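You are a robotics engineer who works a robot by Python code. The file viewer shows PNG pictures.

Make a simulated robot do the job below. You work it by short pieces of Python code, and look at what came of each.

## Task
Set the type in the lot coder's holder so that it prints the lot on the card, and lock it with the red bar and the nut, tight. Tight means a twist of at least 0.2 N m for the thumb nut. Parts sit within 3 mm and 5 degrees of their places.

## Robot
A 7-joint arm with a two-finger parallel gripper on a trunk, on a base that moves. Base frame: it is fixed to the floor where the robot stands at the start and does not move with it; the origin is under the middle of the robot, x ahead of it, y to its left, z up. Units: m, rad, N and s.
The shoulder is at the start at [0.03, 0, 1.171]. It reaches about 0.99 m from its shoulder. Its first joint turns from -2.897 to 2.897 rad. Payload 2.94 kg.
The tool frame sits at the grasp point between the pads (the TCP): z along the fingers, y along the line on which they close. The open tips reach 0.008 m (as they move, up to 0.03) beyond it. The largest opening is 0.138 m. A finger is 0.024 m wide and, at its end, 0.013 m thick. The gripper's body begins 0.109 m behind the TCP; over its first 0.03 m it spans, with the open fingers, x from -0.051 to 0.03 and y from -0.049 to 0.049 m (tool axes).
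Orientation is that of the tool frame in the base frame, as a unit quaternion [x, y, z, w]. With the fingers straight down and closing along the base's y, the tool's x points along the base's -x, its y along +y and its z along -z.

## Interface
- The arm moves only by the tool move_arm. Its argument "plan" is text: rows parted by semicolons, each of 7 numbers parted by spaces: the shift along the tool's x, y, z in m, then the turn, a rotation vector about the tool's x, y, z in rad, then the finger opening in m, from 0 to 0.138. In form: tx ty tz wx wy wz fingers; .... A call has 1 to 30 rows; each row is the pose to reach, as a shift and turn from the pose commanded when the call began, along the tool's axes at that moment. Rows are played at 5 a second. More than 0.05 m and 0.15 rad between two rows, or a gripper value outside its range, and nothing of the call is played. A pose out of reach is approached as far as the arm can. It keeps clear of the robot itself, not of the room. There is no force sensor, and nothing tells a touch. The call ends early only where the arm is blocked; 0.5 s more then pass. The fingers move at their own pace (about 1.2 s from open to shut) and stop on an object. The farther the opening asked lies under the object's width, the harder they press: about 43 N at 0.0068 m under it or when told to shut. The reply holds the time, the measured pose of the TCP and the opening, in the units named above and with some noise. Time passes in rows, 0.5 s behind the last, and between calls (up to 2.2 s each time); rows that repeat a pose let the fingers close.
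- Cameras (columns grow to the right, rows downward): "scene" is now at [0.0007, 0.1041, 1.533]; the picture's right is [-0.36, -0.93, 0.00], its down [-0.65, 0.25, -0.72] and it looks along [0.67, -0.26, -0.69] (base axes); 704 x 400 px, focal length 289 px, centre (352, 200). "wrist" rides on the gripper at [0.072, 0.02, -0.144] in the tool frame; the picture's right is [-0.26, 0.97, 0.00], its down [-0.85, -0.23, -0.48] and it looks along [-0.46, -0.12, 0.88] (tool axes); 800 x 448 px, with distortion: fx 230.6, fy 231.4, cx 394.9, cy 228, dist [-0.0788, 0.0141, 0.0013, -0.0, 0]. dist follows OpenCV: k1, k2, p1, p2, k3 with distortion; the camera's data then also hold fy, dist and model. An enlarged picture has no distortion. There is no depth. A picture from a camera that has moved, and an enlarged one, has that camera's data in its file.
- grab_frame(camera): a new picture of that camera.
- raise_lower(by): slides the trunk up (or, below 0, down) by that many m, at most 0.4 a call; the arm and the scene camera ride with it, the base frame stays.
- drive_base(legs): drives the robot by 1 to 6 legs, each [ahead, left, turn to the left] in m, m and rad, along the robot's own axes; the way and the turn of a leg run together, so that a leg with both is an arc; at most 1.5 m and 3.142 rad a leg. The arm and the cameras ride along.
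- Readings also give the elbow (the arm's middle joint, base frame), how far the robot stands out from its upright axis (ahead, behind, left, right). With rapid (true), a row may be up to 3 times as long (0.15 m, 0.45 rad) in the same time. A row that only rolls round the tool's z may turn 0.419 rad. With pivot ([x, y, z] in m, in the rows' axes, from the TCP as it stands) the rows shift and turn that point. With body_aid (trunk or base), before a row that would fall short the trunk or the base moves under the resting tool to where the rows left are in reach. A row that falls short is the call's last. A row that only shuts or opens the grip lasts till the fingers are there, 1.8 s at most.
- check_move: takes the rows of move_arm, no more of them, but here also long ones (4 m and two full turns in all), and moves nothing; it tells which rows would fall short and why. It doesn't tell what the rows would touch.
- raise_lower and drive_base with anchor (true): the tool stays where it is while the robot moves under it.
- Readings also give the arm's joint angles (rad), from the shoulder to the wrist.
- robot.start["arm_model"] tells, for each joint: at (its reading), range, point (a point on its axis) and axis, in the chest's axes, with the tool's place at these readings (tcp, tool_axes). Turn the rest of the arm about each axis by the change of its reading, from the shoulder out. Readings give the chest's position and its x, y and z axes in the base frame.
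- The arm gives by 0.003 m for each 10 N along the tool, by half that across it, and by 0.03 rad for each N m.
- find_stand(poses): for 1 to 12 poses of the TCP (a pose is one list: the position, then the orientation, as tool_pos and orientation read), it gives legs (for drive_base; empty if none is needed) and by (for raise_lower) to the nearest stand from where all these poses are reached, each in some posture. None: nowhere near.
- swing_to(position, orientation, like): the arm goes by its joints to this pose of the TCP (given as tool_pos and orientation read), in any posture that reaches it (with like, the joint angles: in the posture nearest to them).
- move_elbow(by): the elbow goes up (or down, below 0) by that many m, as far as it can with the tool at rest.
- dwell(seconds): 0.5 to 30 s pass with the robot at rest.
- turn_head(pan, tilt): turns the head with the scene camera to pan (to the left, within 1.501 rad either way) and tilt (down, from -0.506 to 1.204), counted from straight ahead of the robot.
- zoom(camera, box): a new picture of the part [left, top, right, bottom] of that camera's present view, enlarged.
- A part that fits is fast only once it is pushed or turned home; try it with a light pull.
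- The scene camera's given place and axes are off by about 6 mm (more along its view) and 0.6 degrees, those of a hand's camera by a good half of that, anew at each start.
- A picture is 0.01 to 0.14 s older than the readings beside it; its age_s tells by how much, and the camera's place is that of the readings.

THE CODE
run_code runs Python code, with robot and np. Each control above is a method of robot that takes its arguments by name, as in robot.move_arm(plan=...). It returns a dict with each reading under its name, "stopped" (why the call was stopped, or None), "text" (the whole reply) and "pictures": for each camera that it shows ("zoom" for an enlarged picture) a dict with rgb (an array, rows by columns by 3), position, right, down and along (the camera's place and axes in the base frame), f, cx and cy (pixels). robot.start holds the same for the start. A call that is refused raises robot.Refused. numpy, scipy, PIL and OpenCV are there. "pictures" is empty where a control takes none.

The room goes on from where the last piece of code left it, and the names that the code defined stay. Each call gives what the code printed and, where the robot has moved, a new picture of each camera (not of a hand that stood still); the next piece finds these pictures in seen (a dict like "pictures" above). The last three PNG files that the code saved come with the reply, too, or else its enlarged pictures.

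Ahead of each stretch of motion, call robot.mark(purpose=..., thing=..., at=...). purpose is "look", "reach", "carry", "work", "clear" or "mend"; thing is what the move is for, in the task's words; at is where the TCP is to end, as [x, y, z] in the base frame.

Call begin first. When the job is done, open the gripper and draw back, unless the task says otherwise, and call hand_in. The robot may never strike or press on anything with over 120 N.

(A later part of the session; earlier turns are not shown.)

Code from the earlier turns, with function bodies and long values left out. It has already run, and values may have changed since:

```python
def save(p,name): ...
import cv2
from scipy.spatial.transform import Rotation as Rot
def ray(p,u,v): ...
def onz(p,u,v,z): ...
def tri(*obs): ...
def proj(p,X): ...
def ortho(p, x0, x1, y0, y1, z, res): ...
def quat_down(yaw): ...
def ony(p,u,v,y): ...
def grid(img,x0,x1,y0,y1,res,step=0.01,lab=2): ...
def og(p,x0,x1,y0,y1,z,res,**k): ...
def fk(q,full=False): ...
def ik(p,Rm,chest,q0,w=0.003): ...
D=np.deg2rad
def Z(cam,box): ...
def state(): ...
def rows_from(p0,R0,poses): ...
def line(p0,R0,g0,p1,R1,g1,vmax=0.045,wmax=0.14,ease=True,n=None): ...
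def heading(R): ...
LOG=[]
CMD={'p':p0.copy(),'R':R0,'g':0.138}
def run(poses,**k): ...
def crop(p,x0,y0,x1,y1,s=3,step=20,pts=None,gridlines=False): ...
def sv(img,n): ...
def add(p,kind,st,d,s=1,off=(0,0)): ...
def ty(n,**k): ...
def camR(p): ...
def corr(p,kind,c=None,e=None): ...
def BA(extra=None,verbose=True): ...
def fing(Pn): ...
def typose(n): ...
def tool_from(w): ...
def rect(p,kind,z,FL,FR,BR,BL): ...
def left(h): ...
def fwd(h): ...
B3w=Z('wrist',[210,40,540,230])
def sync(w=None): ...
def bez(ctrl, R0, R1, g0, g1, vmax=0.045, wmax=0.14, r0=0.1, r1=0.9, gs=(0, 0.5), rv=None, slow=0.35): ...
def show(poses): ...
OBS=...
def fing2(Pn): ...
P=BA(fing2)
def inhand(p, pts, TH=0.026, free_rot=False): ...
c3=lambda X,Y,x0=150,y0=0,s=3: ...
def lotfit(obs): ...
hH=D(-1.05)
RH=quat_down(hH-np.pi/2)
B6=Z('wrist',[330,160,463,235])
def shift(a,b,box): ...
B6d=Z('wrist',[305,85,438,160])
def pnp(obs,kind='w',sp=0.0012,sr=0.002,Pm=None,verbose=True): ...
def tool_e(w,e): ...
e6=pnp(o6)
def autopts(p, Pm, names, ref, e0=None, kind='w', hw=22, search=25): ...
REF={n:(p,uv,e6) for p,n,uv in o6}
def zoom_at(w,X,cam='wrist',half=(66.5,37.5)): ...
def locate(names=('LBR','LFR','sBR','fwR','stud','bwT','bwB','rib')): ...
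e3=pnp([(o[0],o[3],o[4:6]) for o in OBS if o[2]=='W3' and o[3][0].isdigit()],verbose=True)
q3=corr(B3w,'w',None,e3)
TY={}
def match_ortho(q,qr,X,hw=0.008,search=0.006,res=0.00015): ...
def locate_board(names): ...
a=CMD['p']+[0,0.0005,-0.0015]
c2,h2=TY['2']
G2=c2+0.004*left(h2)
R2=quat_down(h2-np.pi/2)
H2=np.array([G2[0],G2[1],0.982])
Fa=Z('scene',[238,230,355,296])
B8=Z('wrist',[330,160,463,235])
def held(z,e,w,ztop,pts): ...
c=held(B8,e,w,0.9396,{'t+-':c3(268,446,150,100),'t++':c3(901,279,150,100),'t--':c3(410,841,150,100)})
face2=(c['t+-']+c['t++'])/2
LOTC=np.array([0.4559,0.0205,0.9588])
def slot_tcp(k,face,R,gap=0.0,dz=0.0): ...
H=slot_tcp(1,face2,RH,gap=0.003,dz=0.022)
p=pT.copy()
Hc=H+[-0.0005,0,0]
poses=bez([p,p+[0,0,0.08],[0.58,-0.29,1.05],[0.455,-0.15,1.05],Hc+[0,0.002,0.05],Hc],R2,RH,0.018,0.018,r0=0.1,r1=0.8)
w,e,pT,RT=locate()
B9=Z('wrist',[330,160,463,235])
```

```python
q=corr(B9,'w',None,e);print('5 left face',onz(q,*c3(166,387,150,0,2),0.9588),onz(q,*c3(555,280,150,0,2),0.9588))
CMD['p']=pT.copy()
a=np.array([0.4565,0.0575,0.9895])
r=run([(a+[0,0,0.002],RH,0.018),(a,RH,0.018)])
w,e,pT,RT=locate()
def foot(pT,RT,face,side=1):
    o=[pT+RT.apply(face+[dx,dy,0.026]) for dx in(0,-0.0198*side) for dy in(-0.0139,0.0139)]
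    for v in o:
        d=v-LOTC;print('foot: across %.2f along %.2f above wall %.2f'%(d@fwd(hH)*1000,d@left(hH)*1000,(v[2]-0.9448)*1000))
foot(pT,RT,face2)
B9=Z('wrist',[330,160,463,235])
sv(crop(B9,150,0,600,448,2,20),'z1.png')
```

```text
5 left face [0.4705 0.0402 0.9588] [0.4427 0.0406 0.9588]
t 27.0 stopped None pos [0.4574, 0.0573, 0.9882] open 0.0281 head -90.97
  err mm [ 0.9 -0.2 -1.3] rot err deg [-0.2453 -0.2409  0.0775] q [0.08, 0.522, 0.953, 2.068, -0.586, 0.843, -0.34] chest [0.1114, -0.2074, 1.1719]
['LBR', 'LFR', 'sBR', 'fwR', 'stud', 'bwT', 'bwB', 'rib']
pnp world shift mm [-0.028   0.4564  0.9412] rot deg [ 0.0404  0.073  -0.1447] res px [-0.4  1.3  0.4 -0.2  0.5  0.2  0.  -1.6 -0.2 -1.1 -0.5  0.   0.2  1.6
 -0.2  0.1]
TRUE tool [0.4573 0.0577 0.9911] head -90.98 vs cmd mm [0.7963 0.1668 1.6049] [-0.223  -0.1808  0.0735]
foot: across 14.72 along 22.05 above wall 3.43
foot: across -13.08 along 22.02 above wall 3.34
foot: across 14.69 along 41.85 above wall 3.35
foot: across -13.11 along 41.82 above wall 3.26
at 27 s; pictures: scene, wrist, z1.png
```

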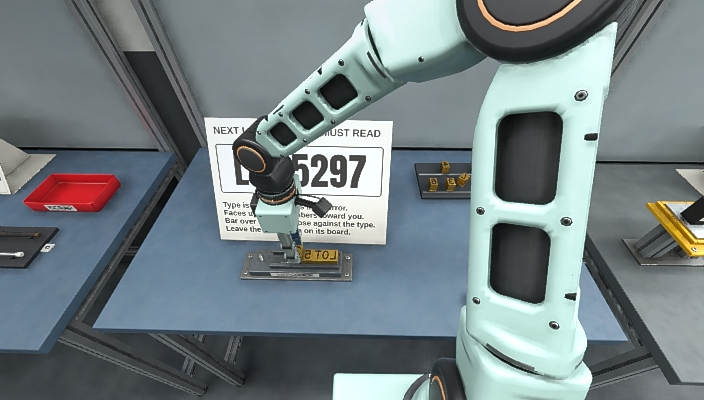

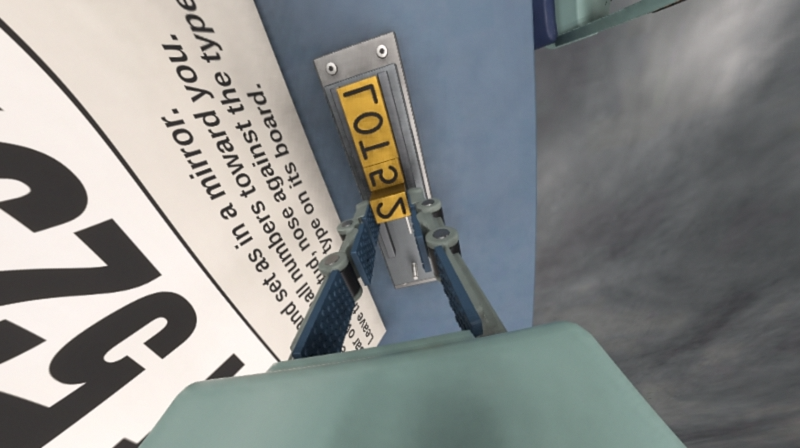

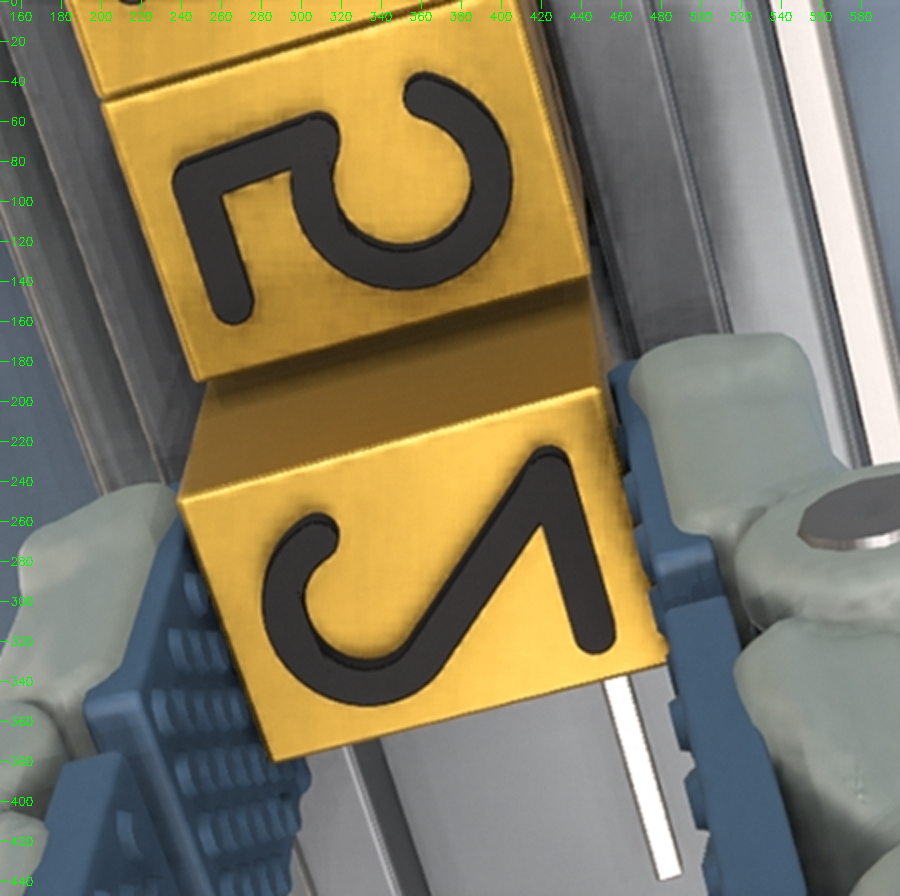

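```python
CMD['p']=pT.copy()
a=np.array([0.4561,0.0577,0.9895]);b=np.array([0.4561,0.0577,0.9835])
r=run([(a,RH,0.018),(b,RH,0.018)])
w,e,pT,RT=locate();foot(pT,RT,face2)
if pT[2]<0.9855:
    CMD['p'][2]=pT[2]
    zf=0.9758
    r=run([(np.array([0.4561,0.0577,0.979]),RH,0.018),(np.array([0.4561,0.0572,zf+0.0003]),RH,0.018),(np.array([0.4561,0.0545,zf]),RH,0.018)])
    w,e,pT,RT=locate();foot(pT,RT,face2)
B9=Z('wrist',[330,160,463,235]);F7=Z('scene',[260,230,377,296])
sv(crop(B9,150,0,600,448,2,20),'z1.png');sv(crop(F7,100,60,450,260,3,20),'z2.png')
```

```text
t 27.8 stopped None pos [0.4555, 0.0588, 0.9798] open 0.0281 head -90.73
  err mm [-0.6  1.1 -3.7] rot err deg [-0.3284 -0.4829  0.3212] q [0.059, 0.534, 0.934, 2.077, -0.607, 0.82, -0.319] chest [0.1113, -0.2074, 1.1719]
['LBR', 'LFR', 'sBR', 'fwR', 'stud', 'bwT', 'bwB', 'rib']
pnp world shift mm [1.8232 1.0158 0.9855] rot deg [-0.0522  0.0812 -0.0602] res px [-0.4  0.9  0.   0.1  0.3  0.1  0.3 -1.4 -0.1 -0.3 -0.7  0.1  0.5 -0.3
  0.   0.4]
TRUE tool [0.4561 0.0587 0.9824] head -90.94 vs cmd mm [-0.0149  1.0377 -1.0626] [-0.1843 -0.2924  0.1073]
foot: across 13.58 along 23.14 above wall -5.22
foot: across -14.22 along 23.09 above wall -5.37
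foot: across 13.54 along 42.94 above wall -5.28
foot: across -14.26 along 42.89 above wall -5.43
t 28.8 stopped None pos [0.4563, 0.056, 0.9746] open 0.0281 head -90.81
  err mm [ 0.2  1.5 -1.2] rot err deg [-0.0847 -0.4044  0.2396] q [0.061, 0.541, 0.922, 2.087, -0.616, 0.803, -0.318] chest [0.1112, -0.2071, 1.1719]
['LBR', 'LFR', 'sBR', 'fwR', 'bwT', 'bwB', 'rib']
pnp world shift mm [0.9586 0.7542 1.0504] rot deg [ 0.0023  0.1417 -0.0589] res px [-0.   0.9 -0.1  0.1  0.5  0.1 -0.  -1.8 -0.6  0.4  0.2 -2.6  0.1  1. ]
TRUE tool [0.4562 0.0556 0.9761] head -90.99 vs cmd mm [0.1226 1.0822 0.3224] [-0.0559 -0.1907  0.0602]
foot: across 13.68 along 20.07 above wall -11.60
foot: across -14.12 along 20.04 above wall -11.69
foot: across 13.66 along 39.87 above wall -11.61
foot: across -14.14 along 39.84 above wall -11.71
at 29 s; pictures: scene, wrist, z1.png, z2.png
```

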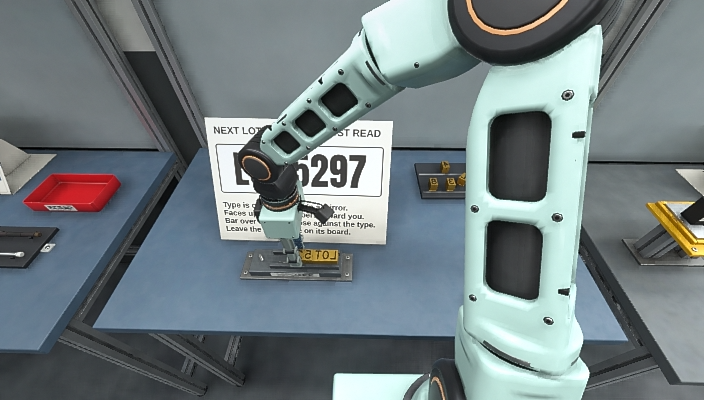

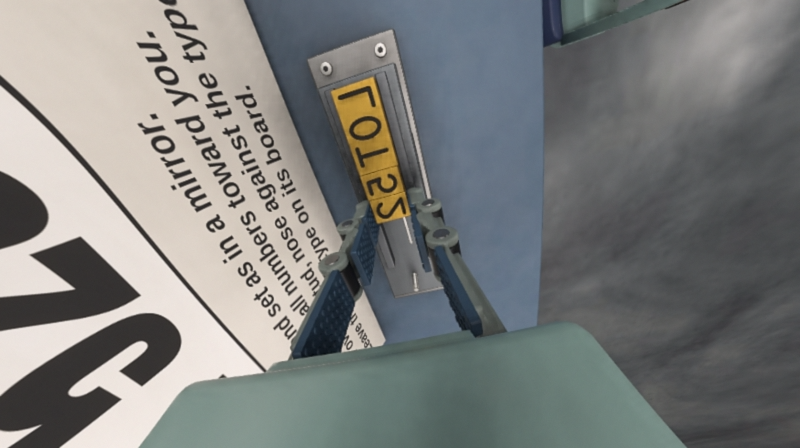

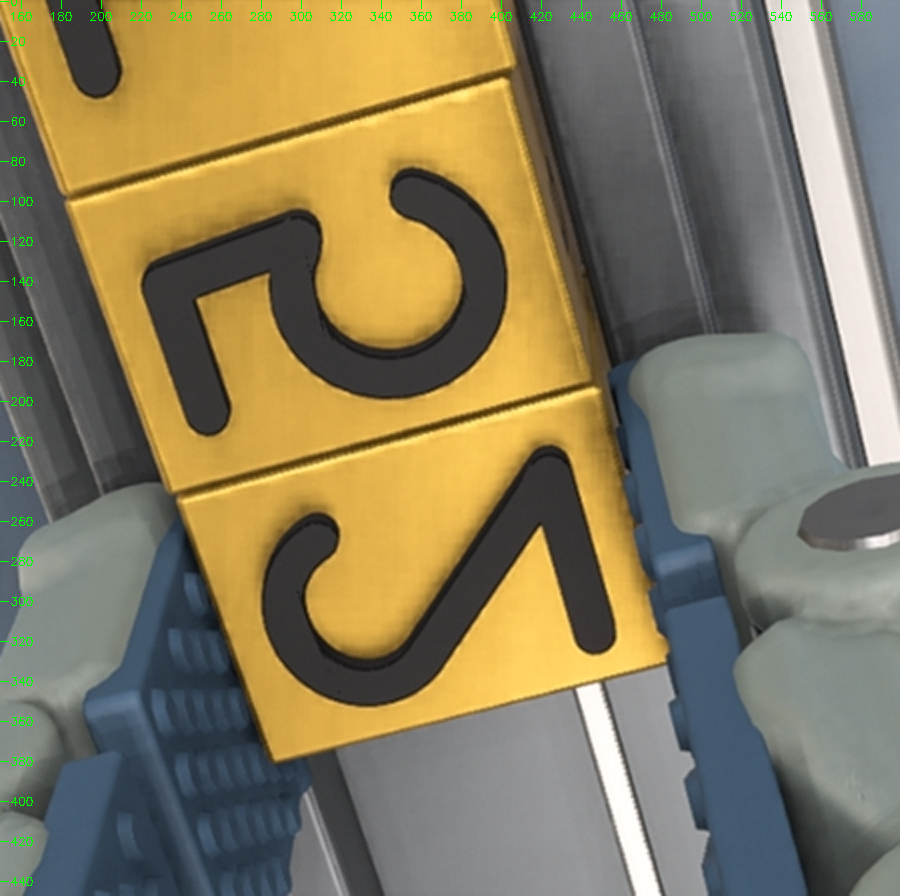

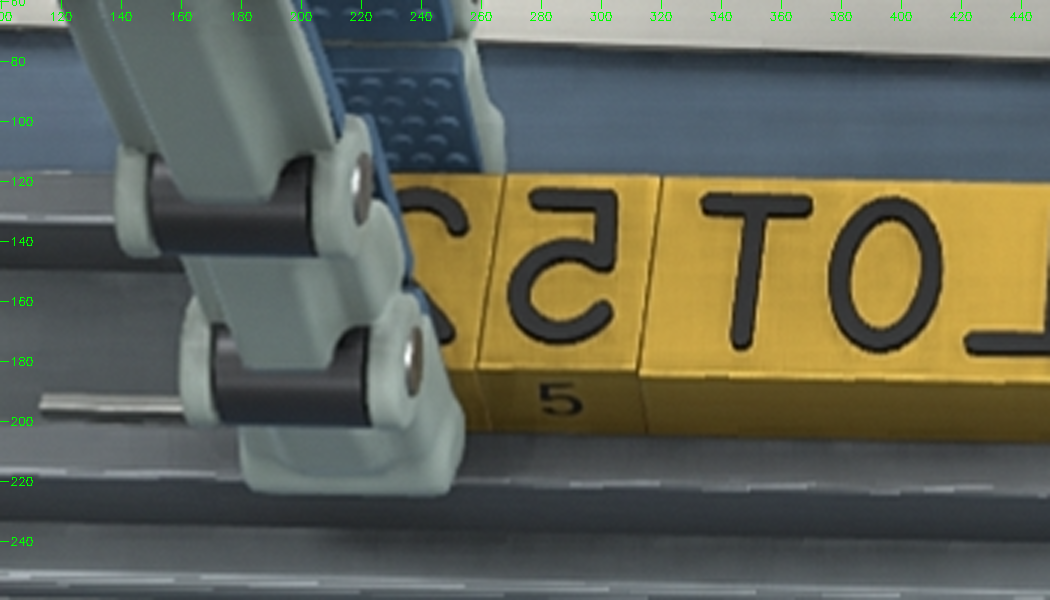

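```python
a=CMD['p']+[0,0.0005,-0.0003]
robot.mark(purpose="clear",thing="type 2",at=list(a+[0,0,0.06]))
r=run([(a,RH,0.04)])
c9,h9=TY['9'];G9=c9+0.004*left(h9);G9[2]=0.9565;R9=quat_down(h9-np.pi/2)
step=np.array([0.03,-0.045,0]);H9=np.array([G9[0],G9[1],1.015])
robot.mark(purpose="reach",thing="type 9",at=list(H9))
E=H9-step
poses=bez([a,a+[0,0,0.075],[0.47,-0.16,1.05],[0.62,-0.36,1.05],E],RH,R9,0.04,0.04)
print(robot.check_move(plan=rows_from(CMD['p'],CMD['R'],poses))['text'])
r=run(poses)
r=robot.drive_base(legs=[[0.03,-0.045,0.0]]);print(r['text'])
CMD['p']=CMD['p']+step
w,e,pT,RT=locate_board('96017')
sv(crop(Z('scene',[238,230,355,296]),100,80,650,300,2,20),'z2.png')
```

```text
t 29.4 stopped None pos [0.4563, 0.0558, 0.9748] open 0.0399 head -90.81
  err mm [ 0.2  0.8 -0.7] rot err deg [-0.0847 -0.4044  0.2396] q [0.061, 0.541, 0.922, 2.087, -0.616, 0.803, -0.318] chest [0.1111, -0.2075, 1.1719]
every row is in reach
t 33.3 stopped None pos [0.761, -0.4476, 1.0171] open 0.0399 head -115.07
  err mm [1.5771 0.7607 2.1   ] rot err deg [-0.2295 -0.2802  0.4483] q [0.627, 1.047, 0.665, 0.866, -0.581, 1.372, -1.264] chest [0.1109, -0.2075, 1.1714]
t: 34.6
tool_pos: [0.7907, -0.4912, 1.0155]
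orientation: [-0.536, 0.844, -0.004, 0.001]
opening: 0.0399
joint angles: [0.628, 1.044, 0.667, 0.871, -0.581, 1.365, -1.262]
elbow: [0.4439, -0.4289, 1.3286]
trunk travel left (down, up): [-0.391, 0.062]
robot x, y, heading: [0.1392, -0.2542, -0.005]
stands out: [0.706, 0.283, 0.283, 0.318]
chest position: [0.1399, -0.2517, 1.171]
chest axes: [[1.0, -0.0055, -0.0001], [0.0055, 1.0, 0.0001], [0.0001, -0.0001, 1.0]]
head pan, tilt: [0.0, 0.85]
9 0.94 [-0.5 -0.9  0. ] | 6 0.94 [-0.6 -0.5  0. ] | 0 0.96 [-0.6 -0.3  0. ] | 1 0.33 [ 0.3 -0.6  0. ] | 7 0.92 [-0.4 -0.6  0. ] | 
pnp world shift mm [ 0.4309  0.5391 -0.3304] rot deg [ 0.0422 -0.082   0.1462] res px [ 0.6  0.5 -0.1 -0.3 -0.6 -0.5  0.1  0.5]
TRUE tool [ 0.7879 -0.4927  1.0161] head -115.13 vs cmd mm [-1.4984  0.6314  1.1441] [-0.1971 -0.3417  0.3858]
at 35 s; pictures: scene, wrist, z2.png
```

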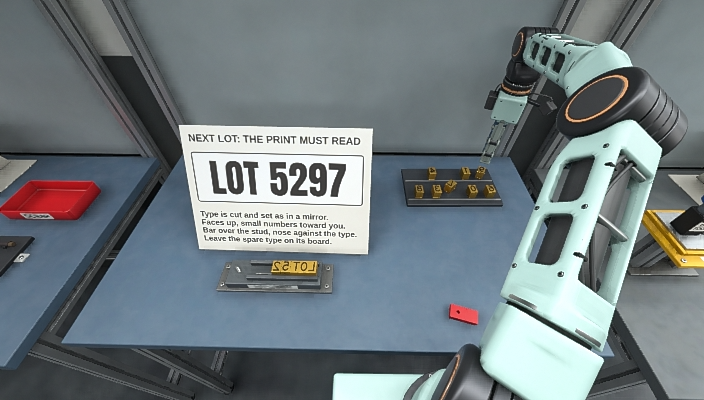

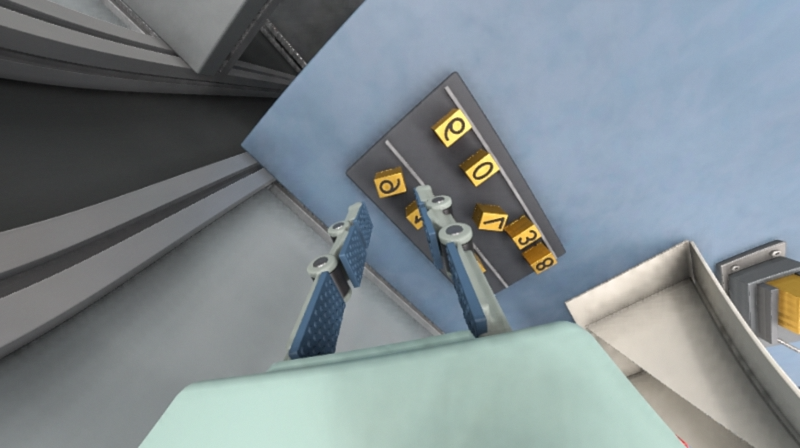

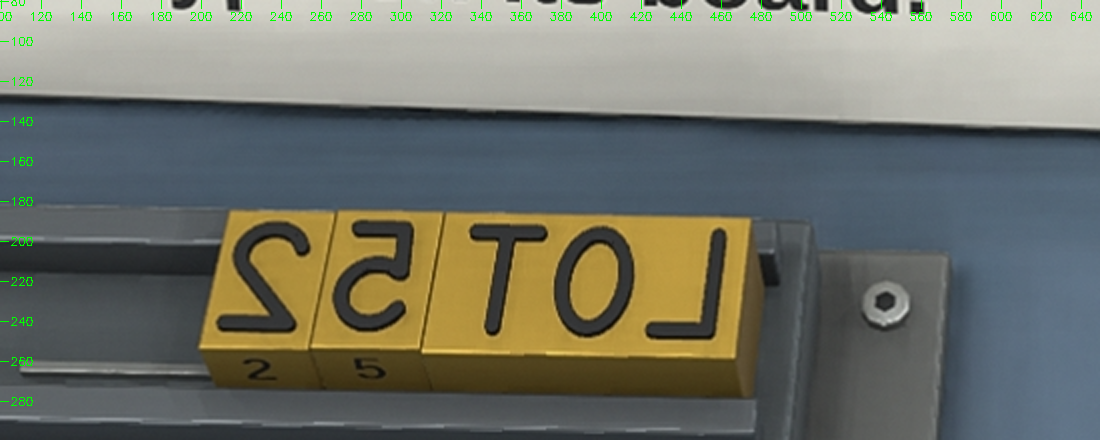

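```python
CMD['p']=pT.copy();CMD['R']=Rot.from_rotvec(D(np.array([-0.15,-0.25,0.2])))*CMD['R']
robot.mark(purpose="reach",thing="type 9",at=list(G9))
r=run(line(CMD['p'],CMD['R'],0.04,G9,R9,0.04,n=4)+[(G9,R9,0.018)])
w,e,pT,RT=locate_board('607')
B8=Z('wrist',[330,160,463,235])
sv(crop(B8,150,100,600,448,3,20),'z1.png')
```

```text
t 36.4 stopped None pos [0.7909, -0.4944, 0.9571] open 0.0279 head -115.16
  err mm [ 1.4771 -1.0393  0.6   ] rot err deg [-0.3266 -0.3415  0.3516] q [0.63, 1.107, 0.635, 0.92, -0.595, 1.258, -1.248] chest [0.14, -0.2519, 1.171]
6 0.94 [1.3 0.8 0. ] | 0 0.91 [1.3 1.1 0. ] | 7 0.87 [1.7 0.8 0. ] | 
pnp world shift mm [-1.2266 -0.7636 -0.4691] rot deg [ 0.0635 -0.0142  0.1633] res px [ 0.3  0.2 -1.2 -0.6  0.8  0.3]
TRUE tool [ 0.789  -0.4948  0.9582] head -115.12 vs cmd mm [-0.3969 -1.4399  1.6965] [-0.2271 -0.3681  0.3927]
at 36 s; pictures: scene, wrist, z1.png
```

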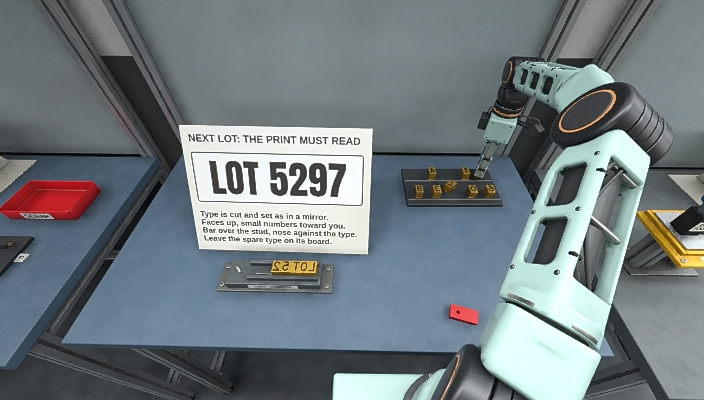

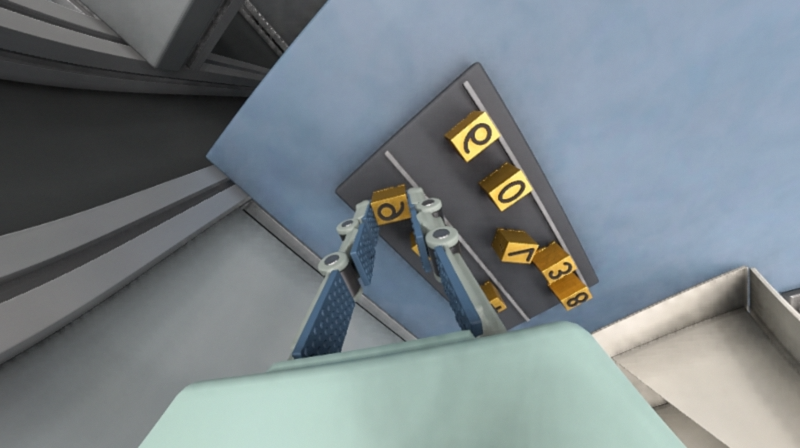

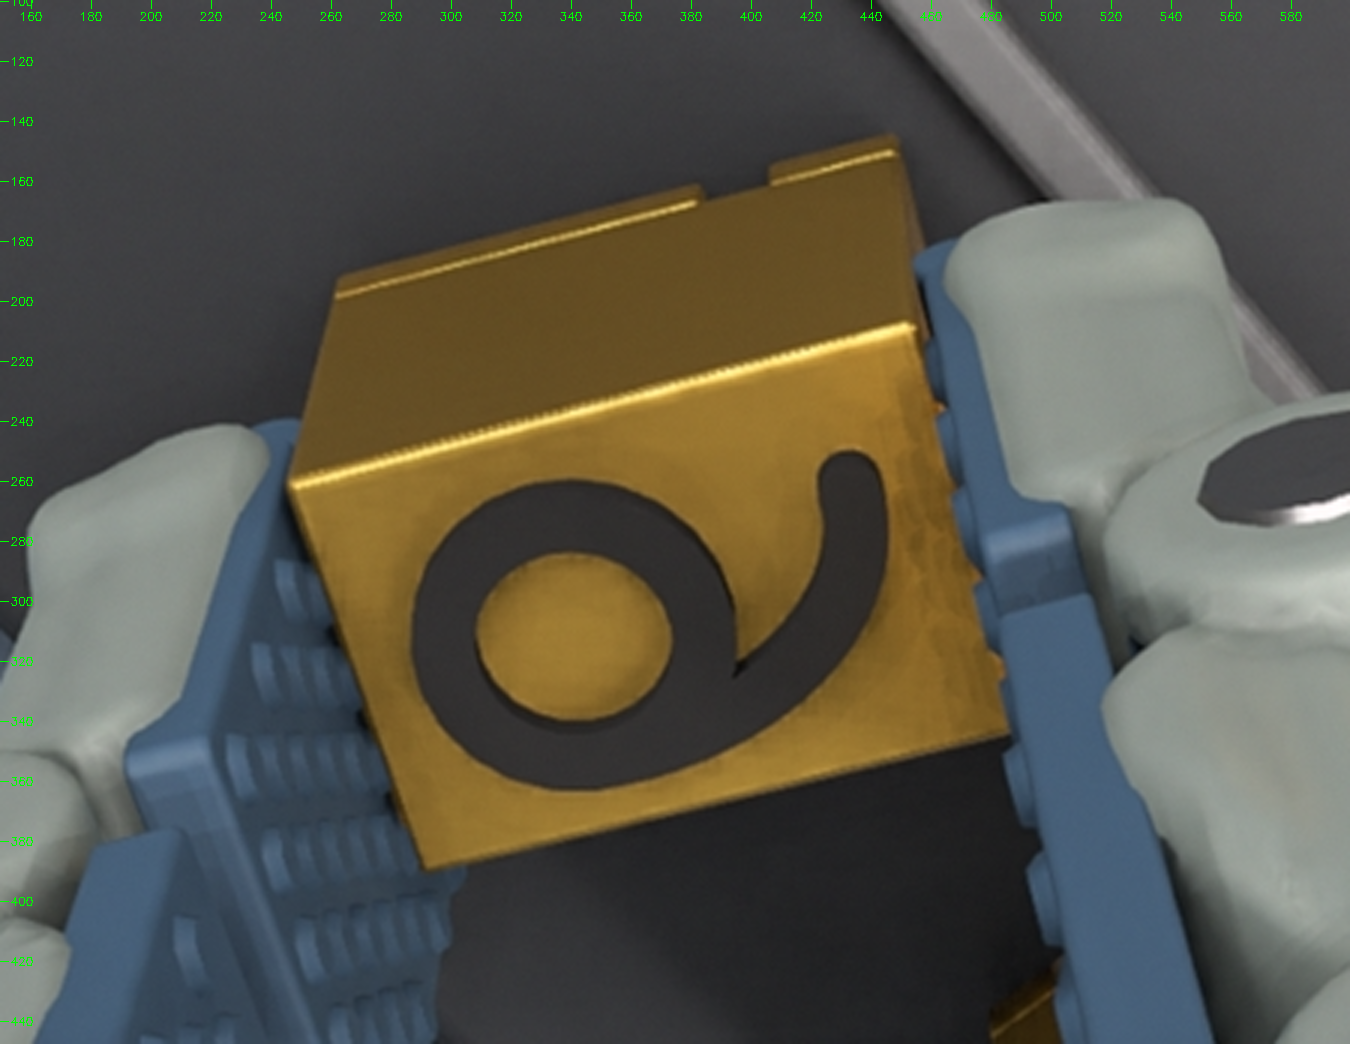

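```python
c=held(B8,e,w,0.9396,{'t+-':c3(288,486,150,100),'t++':c3(915,324,150,100),'t--':c3(427,870,150,100)})
face9=(c['t+-']+c['t++'])/2;print(face9)
H=slot_tcp(2,face9,RH,gap=0.0035,dz=0.023);print(H,slot_tcp(2,face9,RH))
CMD['p']=pT.copy();p=pT.copy();CMD['R']=Rot.from_rotvec(D(np.array([-0.1,-0.15,0.15])))*CMD['R']
Hc=H+[0.0005,0,0.002]
poses=bez([p,p+[0,0,0.10],[0.58,-0.36,1.055],[0.455,-0.15,1.055],Hc+[0,0.002,0.05],Hc],CMD['R'],RH,0.018,0.018,r0=0.1,r1=0.8)
show(poses[:4]);show(poses[-4:])
print(robot.check_move(plan=rows_from(CMD['p'],CMD['R'],poses))['text'])
robot.mark(purpose="carry",thing="type 9",at=list(slot_tcp(2,face9,RH)))
r=run(poses)
w,e,pT,RT=locate();foot(pT,RT,face9)
B9=Z('wrist',[330,160,463,235])
sv(crop(B9,150,0,600,448,2,20),'z1.png')
```

```text
{'t+-': array([ 12.44, -13.86,  18.71]), 't++': array([12.34, 13.84, 18.5 ]), 't--': array([ -6.89, -13.71,  18.69])}
[ 0.0124 -0.      0.0186]
[0.4569 0.0764 1.0004] [0.4569 0.0729 0.9774]
[ 0.788  -0.4941  0.9774] -115.4 0.018
[ 0.7813 -0.4898  1.0051] -115.4 0.018
[ 0.759  -0.4754  1.0362] -115.1 0.018
[ 0.725  -0.4535  1.0525] -113.7 0.018
[0.4567 0.0127 1.0502] -91.1 0.018
[0.4571 0.0518 1.0391] -91.1 0.018
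[0.4574 0.0725 1.0206] -91.1 0.018
[0.4574 0.0764 1.0024] -91.1 0.018
every row is in reach
t 41.0 stopped None pos [0.4615, 0.0752, 0.9998] open 0.0279 head -91.13
  err mm [ 4.0824 -1.1793 -2.6074] rot err deg [-0.0773  0.4059 -0.0845] q [-0.098, 0.562, 0.941, 1.969, -0.574, 0.906, -0.22] chest [0.14, -0.2518, 1.171]
['sBR', 'stud', 'bwT', 'bwB']
pnp world shift mm [-0.2006  0.6811  1.9207] rot deg [ 0.0443  0.011  -0.0632] res px [ 0.1 -0.2 -0.2 -0.6 -0.4 -0.4  0.7  7.2]
TRUE tool [0.4608 0.0752 1.0008] head -91.23 vs cmd mm [ 3.4211 -1.197  -1.608 ] [ 0.0871  0.2973 -0.1807]
foot: across 17.57 along 42.40 above wall 11.30
foot: across -10.23 along 42.48 above wall 11.45
foot: across 17.63 along 62.20 above wall 11.33
foot: across -10.17 along 62.28 above wall 11.48
at 41 s; pictures: scene, wrist, z1.png
```

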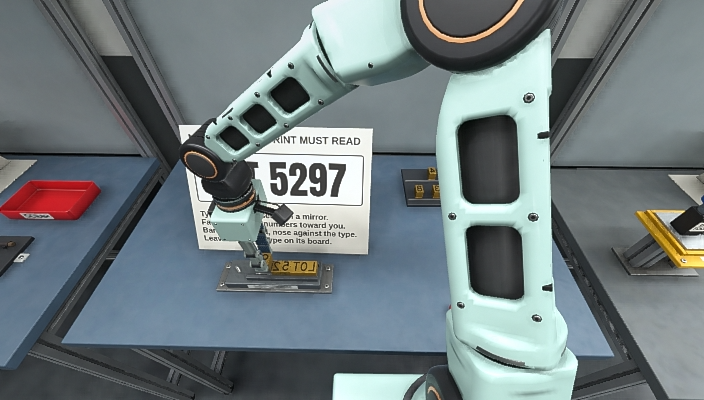

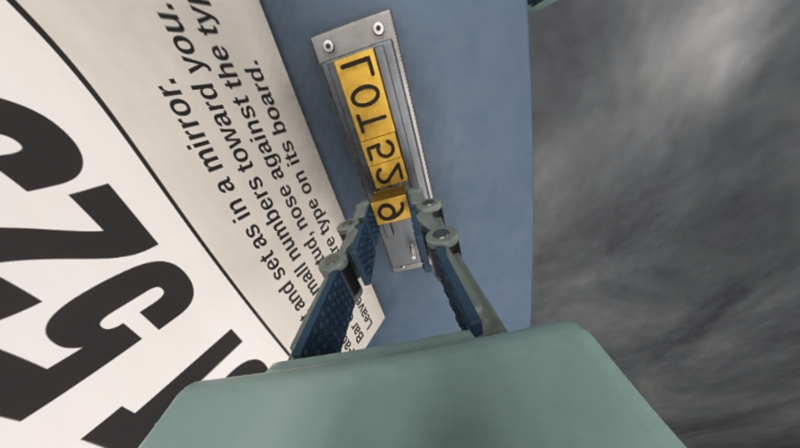

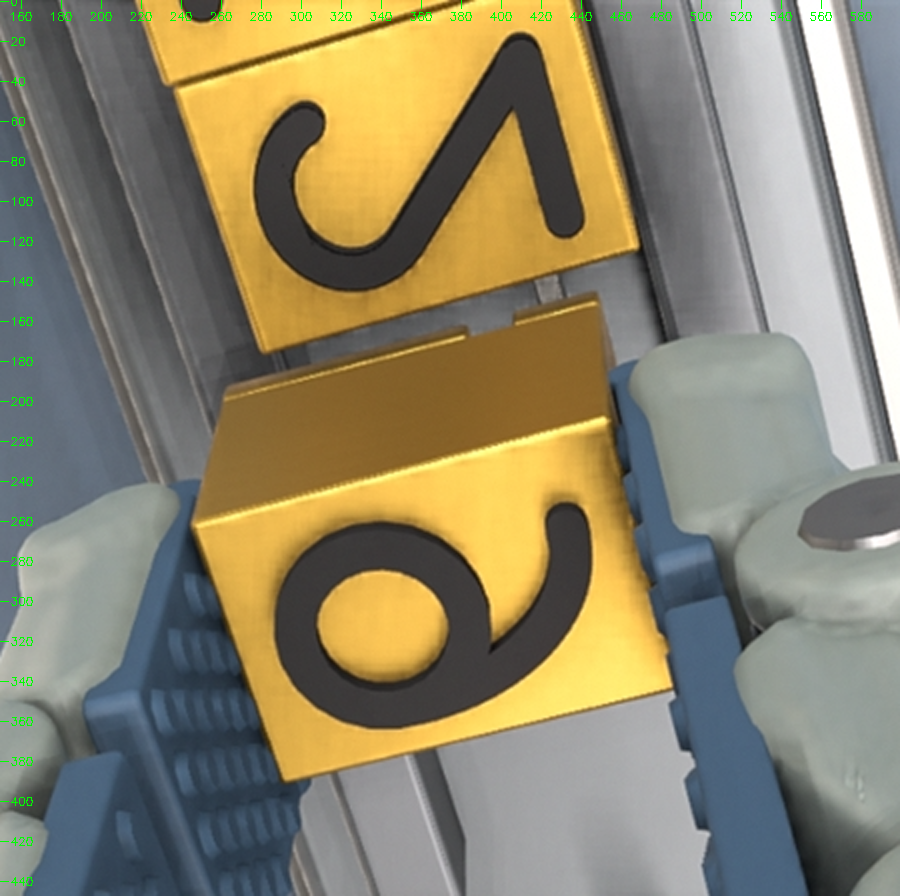

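```python
qd=corr(B6d,'w',None,e6);qT=corr(B6,'w',None,e6)
HREF=[('L',LOTC-left(hH)*0.0455+[0,0,0.0007],qd,0.008),('T',LOTC-left(hH)*0.011+[0,0,0.0007],qT,0.008),('sBR',P['sBR'],qd,0.005)]
def locate2(extra=('stud','bwT'),href=None):
    w=robot.grab_frame(camera='wrist')['pictures']['wrist'];o=[]
    for n,X,qr,hw in (href or HREF):
        u,v=proj(corr(w,'w'),X)
        if not(15<u<785 and 15<v<330): continue
        z=zoom_at(w,X);q=corr(z,'w');Xa,sc=match_ortho(q,qr,X,hw=hw)
        print(n,round(sc,2),None if Xa is None else ((Xa-X)*1000).round(1),end=' | ')
        if sc>0.8: o.append((z,X,proj(q,Xa)))
    if extra:
        oo=autopts(zoom_at(w,P['stud']),P,extra,REF);print([x[1] for x in oo],end='');o+=oo
    print();e=pnp(o);pT,RT=tool_e(w,e)
    print('TRUE tool',pT,'head %.2f'%heading(RT),'vs cmd mm',(pT-CMD['p'])*1000,np.rad2deg((RT*CMD['R'].inv()).as_rotvec()))
    return w,e,pT,RT
w,e,pT,RT=locate2();foot(pT,RT,face9)
CMD['p']=pT.copy()
a=np.array([0.4569,0.0752,0.9925])
r=run([(a+[0,0,0.004],RH,0.018),(a,RH,0.018)])
w,e,pT,RT=locate2();foot(pT,RT,face9)
B9=Z('wrist',[330,160,463,235])
sv(crop(B9,150,0,600,448,2,20),'z1.png')
```

```text
L 0.99 [ 0.1 -0.5  0. ] | T 0.91 [-0.  -0.8  0. ] | sBR 0.93 [ 0.  -0.2  0. ] | ['stud', 'bwT']
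pnp world shift mm [-0.1808  0.6482  1.8811] rot deg [ 0.0309  0.0104 -0.0695] res px [ 0.5  0.1 -0.7 -0.1  0.1 -0.2  0.2 -0.1 -0.1  0.2]
TRUE tool [0.4609 0.0751 1.0007] head -91.24 vs cmd mm [ 3.4502 -1.2663 -1.6643] [ 0.0737  0.2967 -0.187 ]
foot: across 17.60 along 42.31 above wall 11.25
foot: across -10.20 along 42.41 above wall 11.39
foot: across 17.66 along 62.11 above wall 11.27
foot: across -10.13 along 62.21 above wall 11.42
t 41.7 stopped None pos [0.4559, 0.0756, 0.9905] open 0.0279 head -91.13
  err mm [-1.   0.4 -2. ] rot err deg [-0.0773  0.4059 -0.0845] q [-0.115, 0.571, 0.927, 1.983, -0.588, 0.885, -0.197] chest [0.14, -0.2519, 1.171]
L 0.98 [-1.  -0.6  0. ] | T 0.92 [-1.2 -0.8  0. ] | sBR 0.93 [-1.  -0.5  0. ] | ['stud', 'bwT']
pnp world shift mm [0.9858 0.6936 1.1496] rot deg [ 0.0433  0.0166 -0.0936] res px [ 0.3  0.3 -0.7 -0.2  0.2 -0.3  0.3 -0.1 -0.2  0.3]
TRUE tool [0.4563 0.076  0.9921] head -91.23 vs cmd mm [-0.604   0.7556 -0.381 ] [ 0.0723  0.2704 -0.1834]
foot: across 13.04 along 43.07 above wall 2.63
foot: across -14.76 along 43.16 above wall 2.76
foot: across 13.10 along 62.87 above wall 2.65
foot: across -14.70 along 62.96 above wall 2.79
at 42 s; pictures: scene, wrist, z1.png
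```

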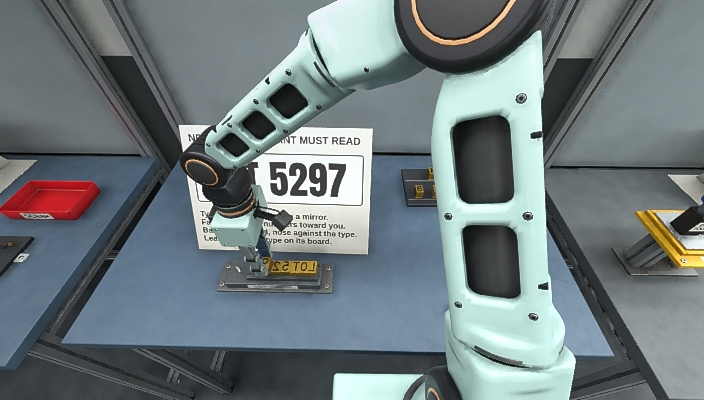

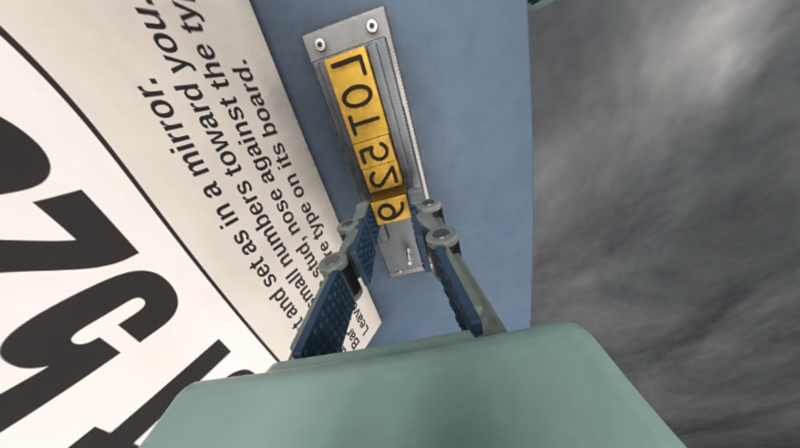

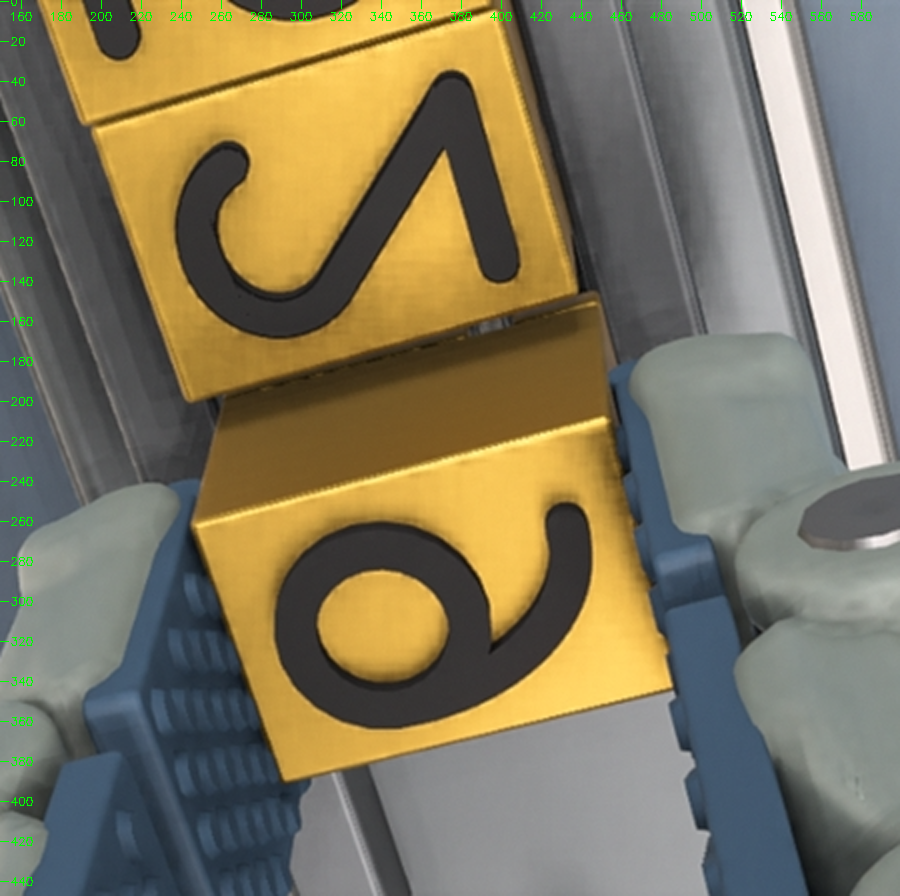

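```python
q=corr(B9,'w',None,e)
def ac(X): d=X-LOTC;return np.array([d@fwd(hH),d@left(hH),X[2]-0.9448])*1000
sv(crop(B9,400,100,500,190,8,10),'z1.png')
for n,uv,z in [('b++',(598,293),0.9475),('b+-',(226,386),0.9475),('t++',(608,417),0.9735),('t+-',(192,524),0.9735),('bw',(343,800),0.9448),('bw',(376,890),0.9448),('fw',(583,285),0.9448),('2BL',(188,402),0.9588),('2FL',(577,292),0.9588)]:
    print(n,ac(onz(q,*c3(*uv,150,0,2),z)))
```

```text
b++ [-15.0193  43.5748   2.7   ]
b+- [12.7191 42.8825  2.7   ]
t++ [-14.4457  43.2747  28.7   ]
t+- [13.0712 42.9272 28.7   ]
bw [15.0977 79.1256  0.    ]
bw [14.962  87.7719  0.    ]
fw [-14.0363  43.5576   0.    ]
2BL [13.5524 39.7038 14.    ]
2FL [-14.0475  39.5245  14.    ]
at 42 s; pictures: z1.png
```

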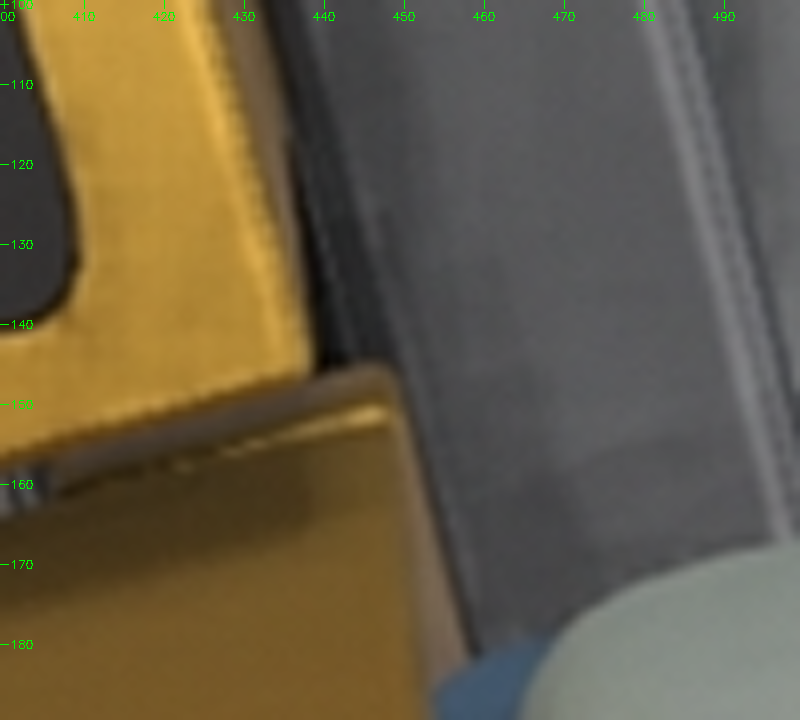

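```python
CMD['p']=pT.copy()
a=np.array([0.4573,0.0756,0.9908]);b=np.array([0.4573,0.0756,0.985])
r=run([(a,RH,0.018),(b,RH,0.018)])
w,e,pT,RT=locate2();foot(pT,RT,face9)
if pT[2]<0.9872:
    CMD['p'][2]=pT[2];zf=0.9772
    r=run([(np.array([0.4573,0.0754,0.9805]),RH,0.018),(np.array([0.4573,0.0746,zf+0.0003]),RH,0.018),(np.array([0.4573,0.0713,zf]),RH,0.018)])
    w,e,pT,RT=locate2();foot(pT,RT,face9)
B9=Z('wrist',[330,160,463,235]);F7=Z('scene',[215,240,332,306])
sv(crop(B9,150,0,600,448,2,20),'z1.png');sv(crop(F7,100,60,550,260,3,20),'z2.png')
```

```text
t 42.5 stopped None pos [0.4571, 0.0755, 0.9842] open 0.0279 head -91.13
  err mm [-0.2 -0.1 -0.8] rot err deg [ 0.003   0.3241 -0.0845] q [-0.126, 0.581, 0.915, 1.986, -0.6, 0.871, -0.188] chest [0.1401, -0.2518, 1.171]
L 0.98 [-0.2 -1.9  0. ] | T 0.92 [-0.4 -1.9  0. ] | sBR 0.93 [-0.2 -1.6  0. ] | ['stud', 'bwT']
pnp world shift mm [0.2419 1.9459 0.8066] rot deg [ 0.0193 -0.0136 -0.1948] res px [ 0.4  0.5 -0.3 -0.3 -0.  -0.3  0.3 -0.1 -0.4  0.2]
TRUE tool [0.4571 0.0763 0.9859] head -91.22 vs cmd mm [-0.1536  0.7271  0.873 ] [ 0.0795  0.3071 -0.1719]
foot: across 13.85 along 43.47 above wall -3.62
foot: across -13.95 along 43.55 above wall -3.47
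foot: across 13.91 along 63.27 above wall -3.60
foot: across -13.89 along 63.35 above wall -3.45
t 43.4 stopped None pos [0.4571, 0.0731, 0.9748] open 0.0279 head -90.97
  err mm [-0.2  1.8 -2.4] rot err deg [0.2453 0.2409 0.0775] q [-0.124, 0.588, 0.902, 2.002, -0.613, 0.848, -0.187] chest [0.14, -0.2516, 1.171]
L 0.98 [ 0.6 -1.5  0. ] | T 0.92 [ 0.2 -1.7  0. ] | sBR 0.93 [ 0.6 -1.3  0. ] | ['stud', 'bwT']
pnp world shift mm [-0.4589  1.5999  1.4425] rot deg [ 0.0646  0.0392 -0.2249] res px [ 1.  -0.  -1.1  0.1  0.1 -0.2  0.3 -0.1 -0.3  0.3]
TRUE tool [0.4571 0.073  0.9783] head -91.18 vs cmd mm [-0.2247  1.7206  1.053 ] [ 0.2088  0.3539 -0.129 ]
foot: across 13.81 along 40.27 above wall -11.28
foot: across -13.99 along 40.33 above wall -11.11
foot: across 13.86 along 60.07 above wall -11.21
foot: across -13.94 along 60.13 above wall -11.04
at 43 s; pictures: scene, wrist, z1.png, z2.png
```

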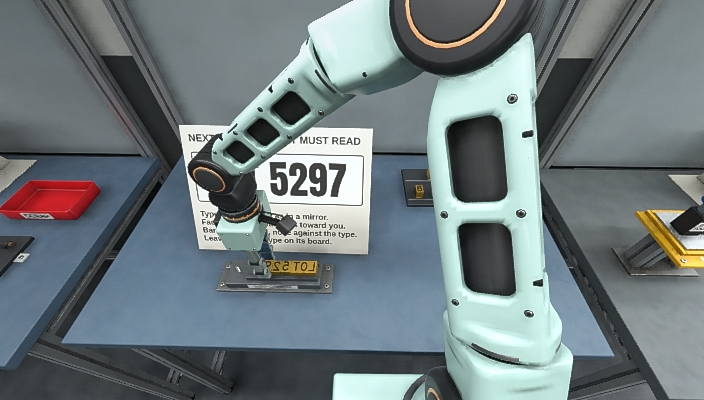

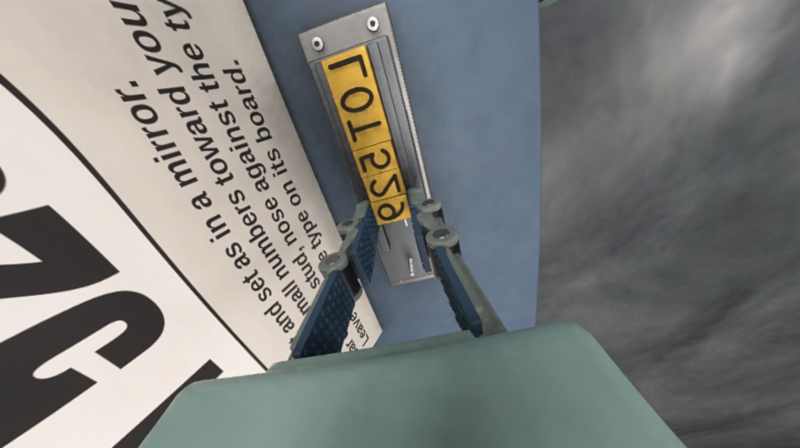

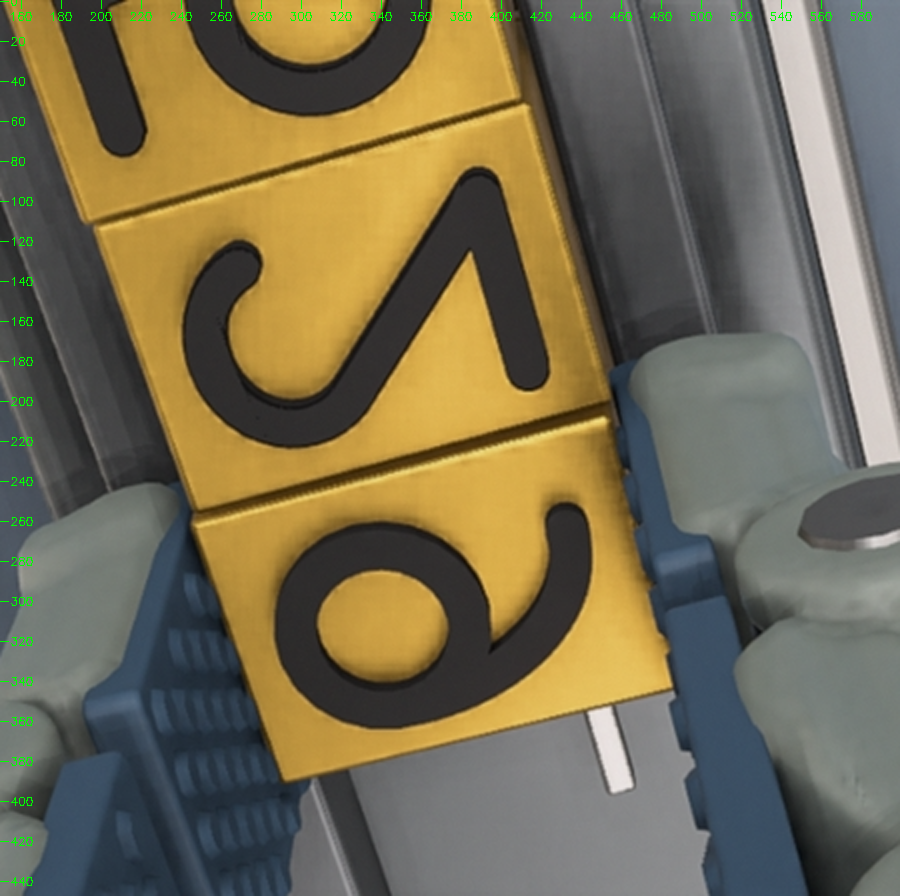

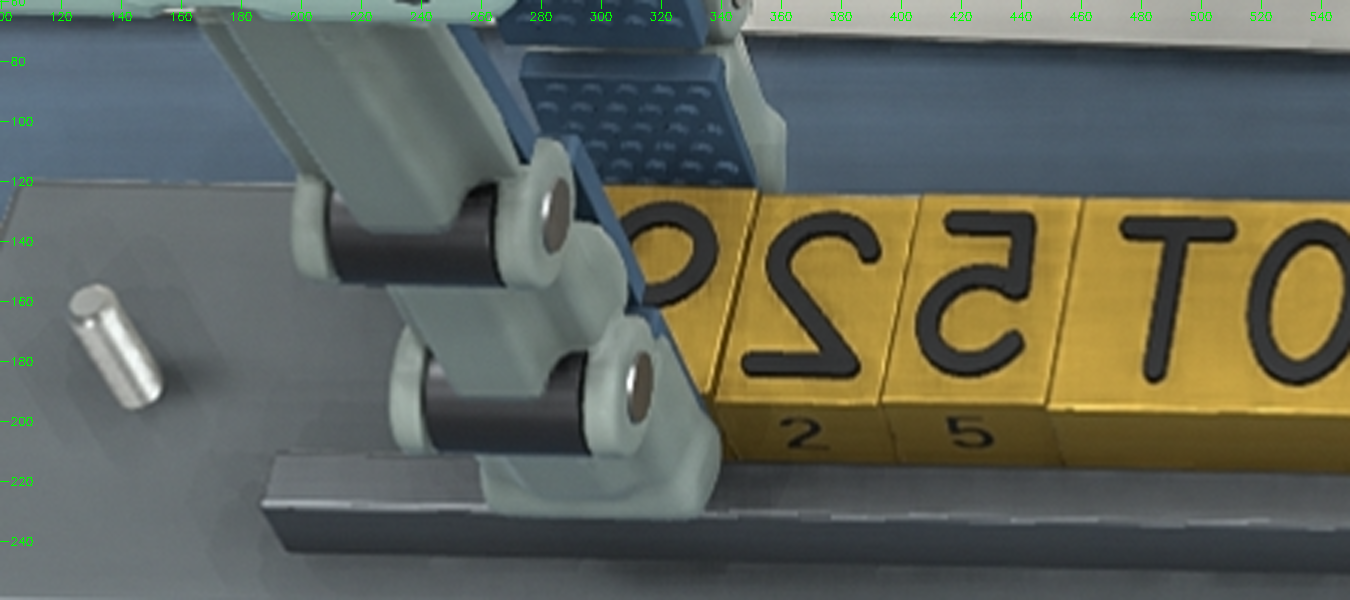

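```python
B9_9=B9;e9=e.copy();w9=w
c7,h7=TY['7'];G7=c7+0.004*left(h7);G7[2]=0.9565;R7=quat_down(h7+np.pi/2)
RH2=quat_down(hH+np.pi/2)
a=CMD['p'].copy()
W_=[(a+[0,0,0.07],RH),(np.array([0.55,-0.3,1.04]),quat_down(D(-115))),(G7+[0,0,0.05],R7),(G7,R7),(G7+[0,0,0.08],R7),(np.array([0.55,-0.3,1.05]),quat_down(D(-180))),(np.array([0.46,-0.1,1.05]),quat_down(D(-230))),(np.array([0.457,0.096,1.03]),RH2),(np.array([0.457,0.094,0.977]),RH2)]
# rows as rotation vectors that keep winding the same way
def rows_wind(p0,h0,pts):
    R0_=CMD['R'];return '; '.join(' '.join('%.4f'%v for v in np.r_[R0_.inv().apply(p-p0),0,0,-D(h-h0),0.04]) for p,h in pts)
pts=[(x[0],h) for x,h in zip(W_,[-91,-115,-137,-137,-137,-180,-230,-271,-271])]
print(robot.check_move(plan=rows_wind(a,-91,pts))['text'])
pts=[(x[0],h) for x,h in zip(W_,[-91,-115,-137,-137,-137,-180,-230,-276,-276])]
print(robot.check_move(plan=rows_wind(a,-91,pts))['text'])
print(LOG[-1]['text'])
```

```text
every row is in reach
every row is in reach
t: 43.4
tool_pos: [0.4571, 0.0731, 0.9748]
orientation: [-0.701, 0.713, 0.003, 0.0]
opening: 0.0279
joint angles: [-0.124, 0.588, 0.902, 2.002, -0.613, 0.848, -0.187]
elbow: [0.3817, -0.2015, 1.4589]
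joints allow a turn about the tool's z of: [4.538, -3.316]
trunk travel left (down, up): [-0.391, 0.062]
robot x, y, heading: [0.1394, -0.2544, -0.005]
stands out: [0.364, 0.283, 0.378, 0.283]
chest position: [0.14, -0.2516, 1.171]
chest axes: [[1.0, -0.0054, -0.0001], [0.0054, 1.0, -0.0003], [0.0001, 0.0003, 1.0]]
head pan, tilt: [0.0, 0.85]
at 43 s; pictures: scene, wrist
```

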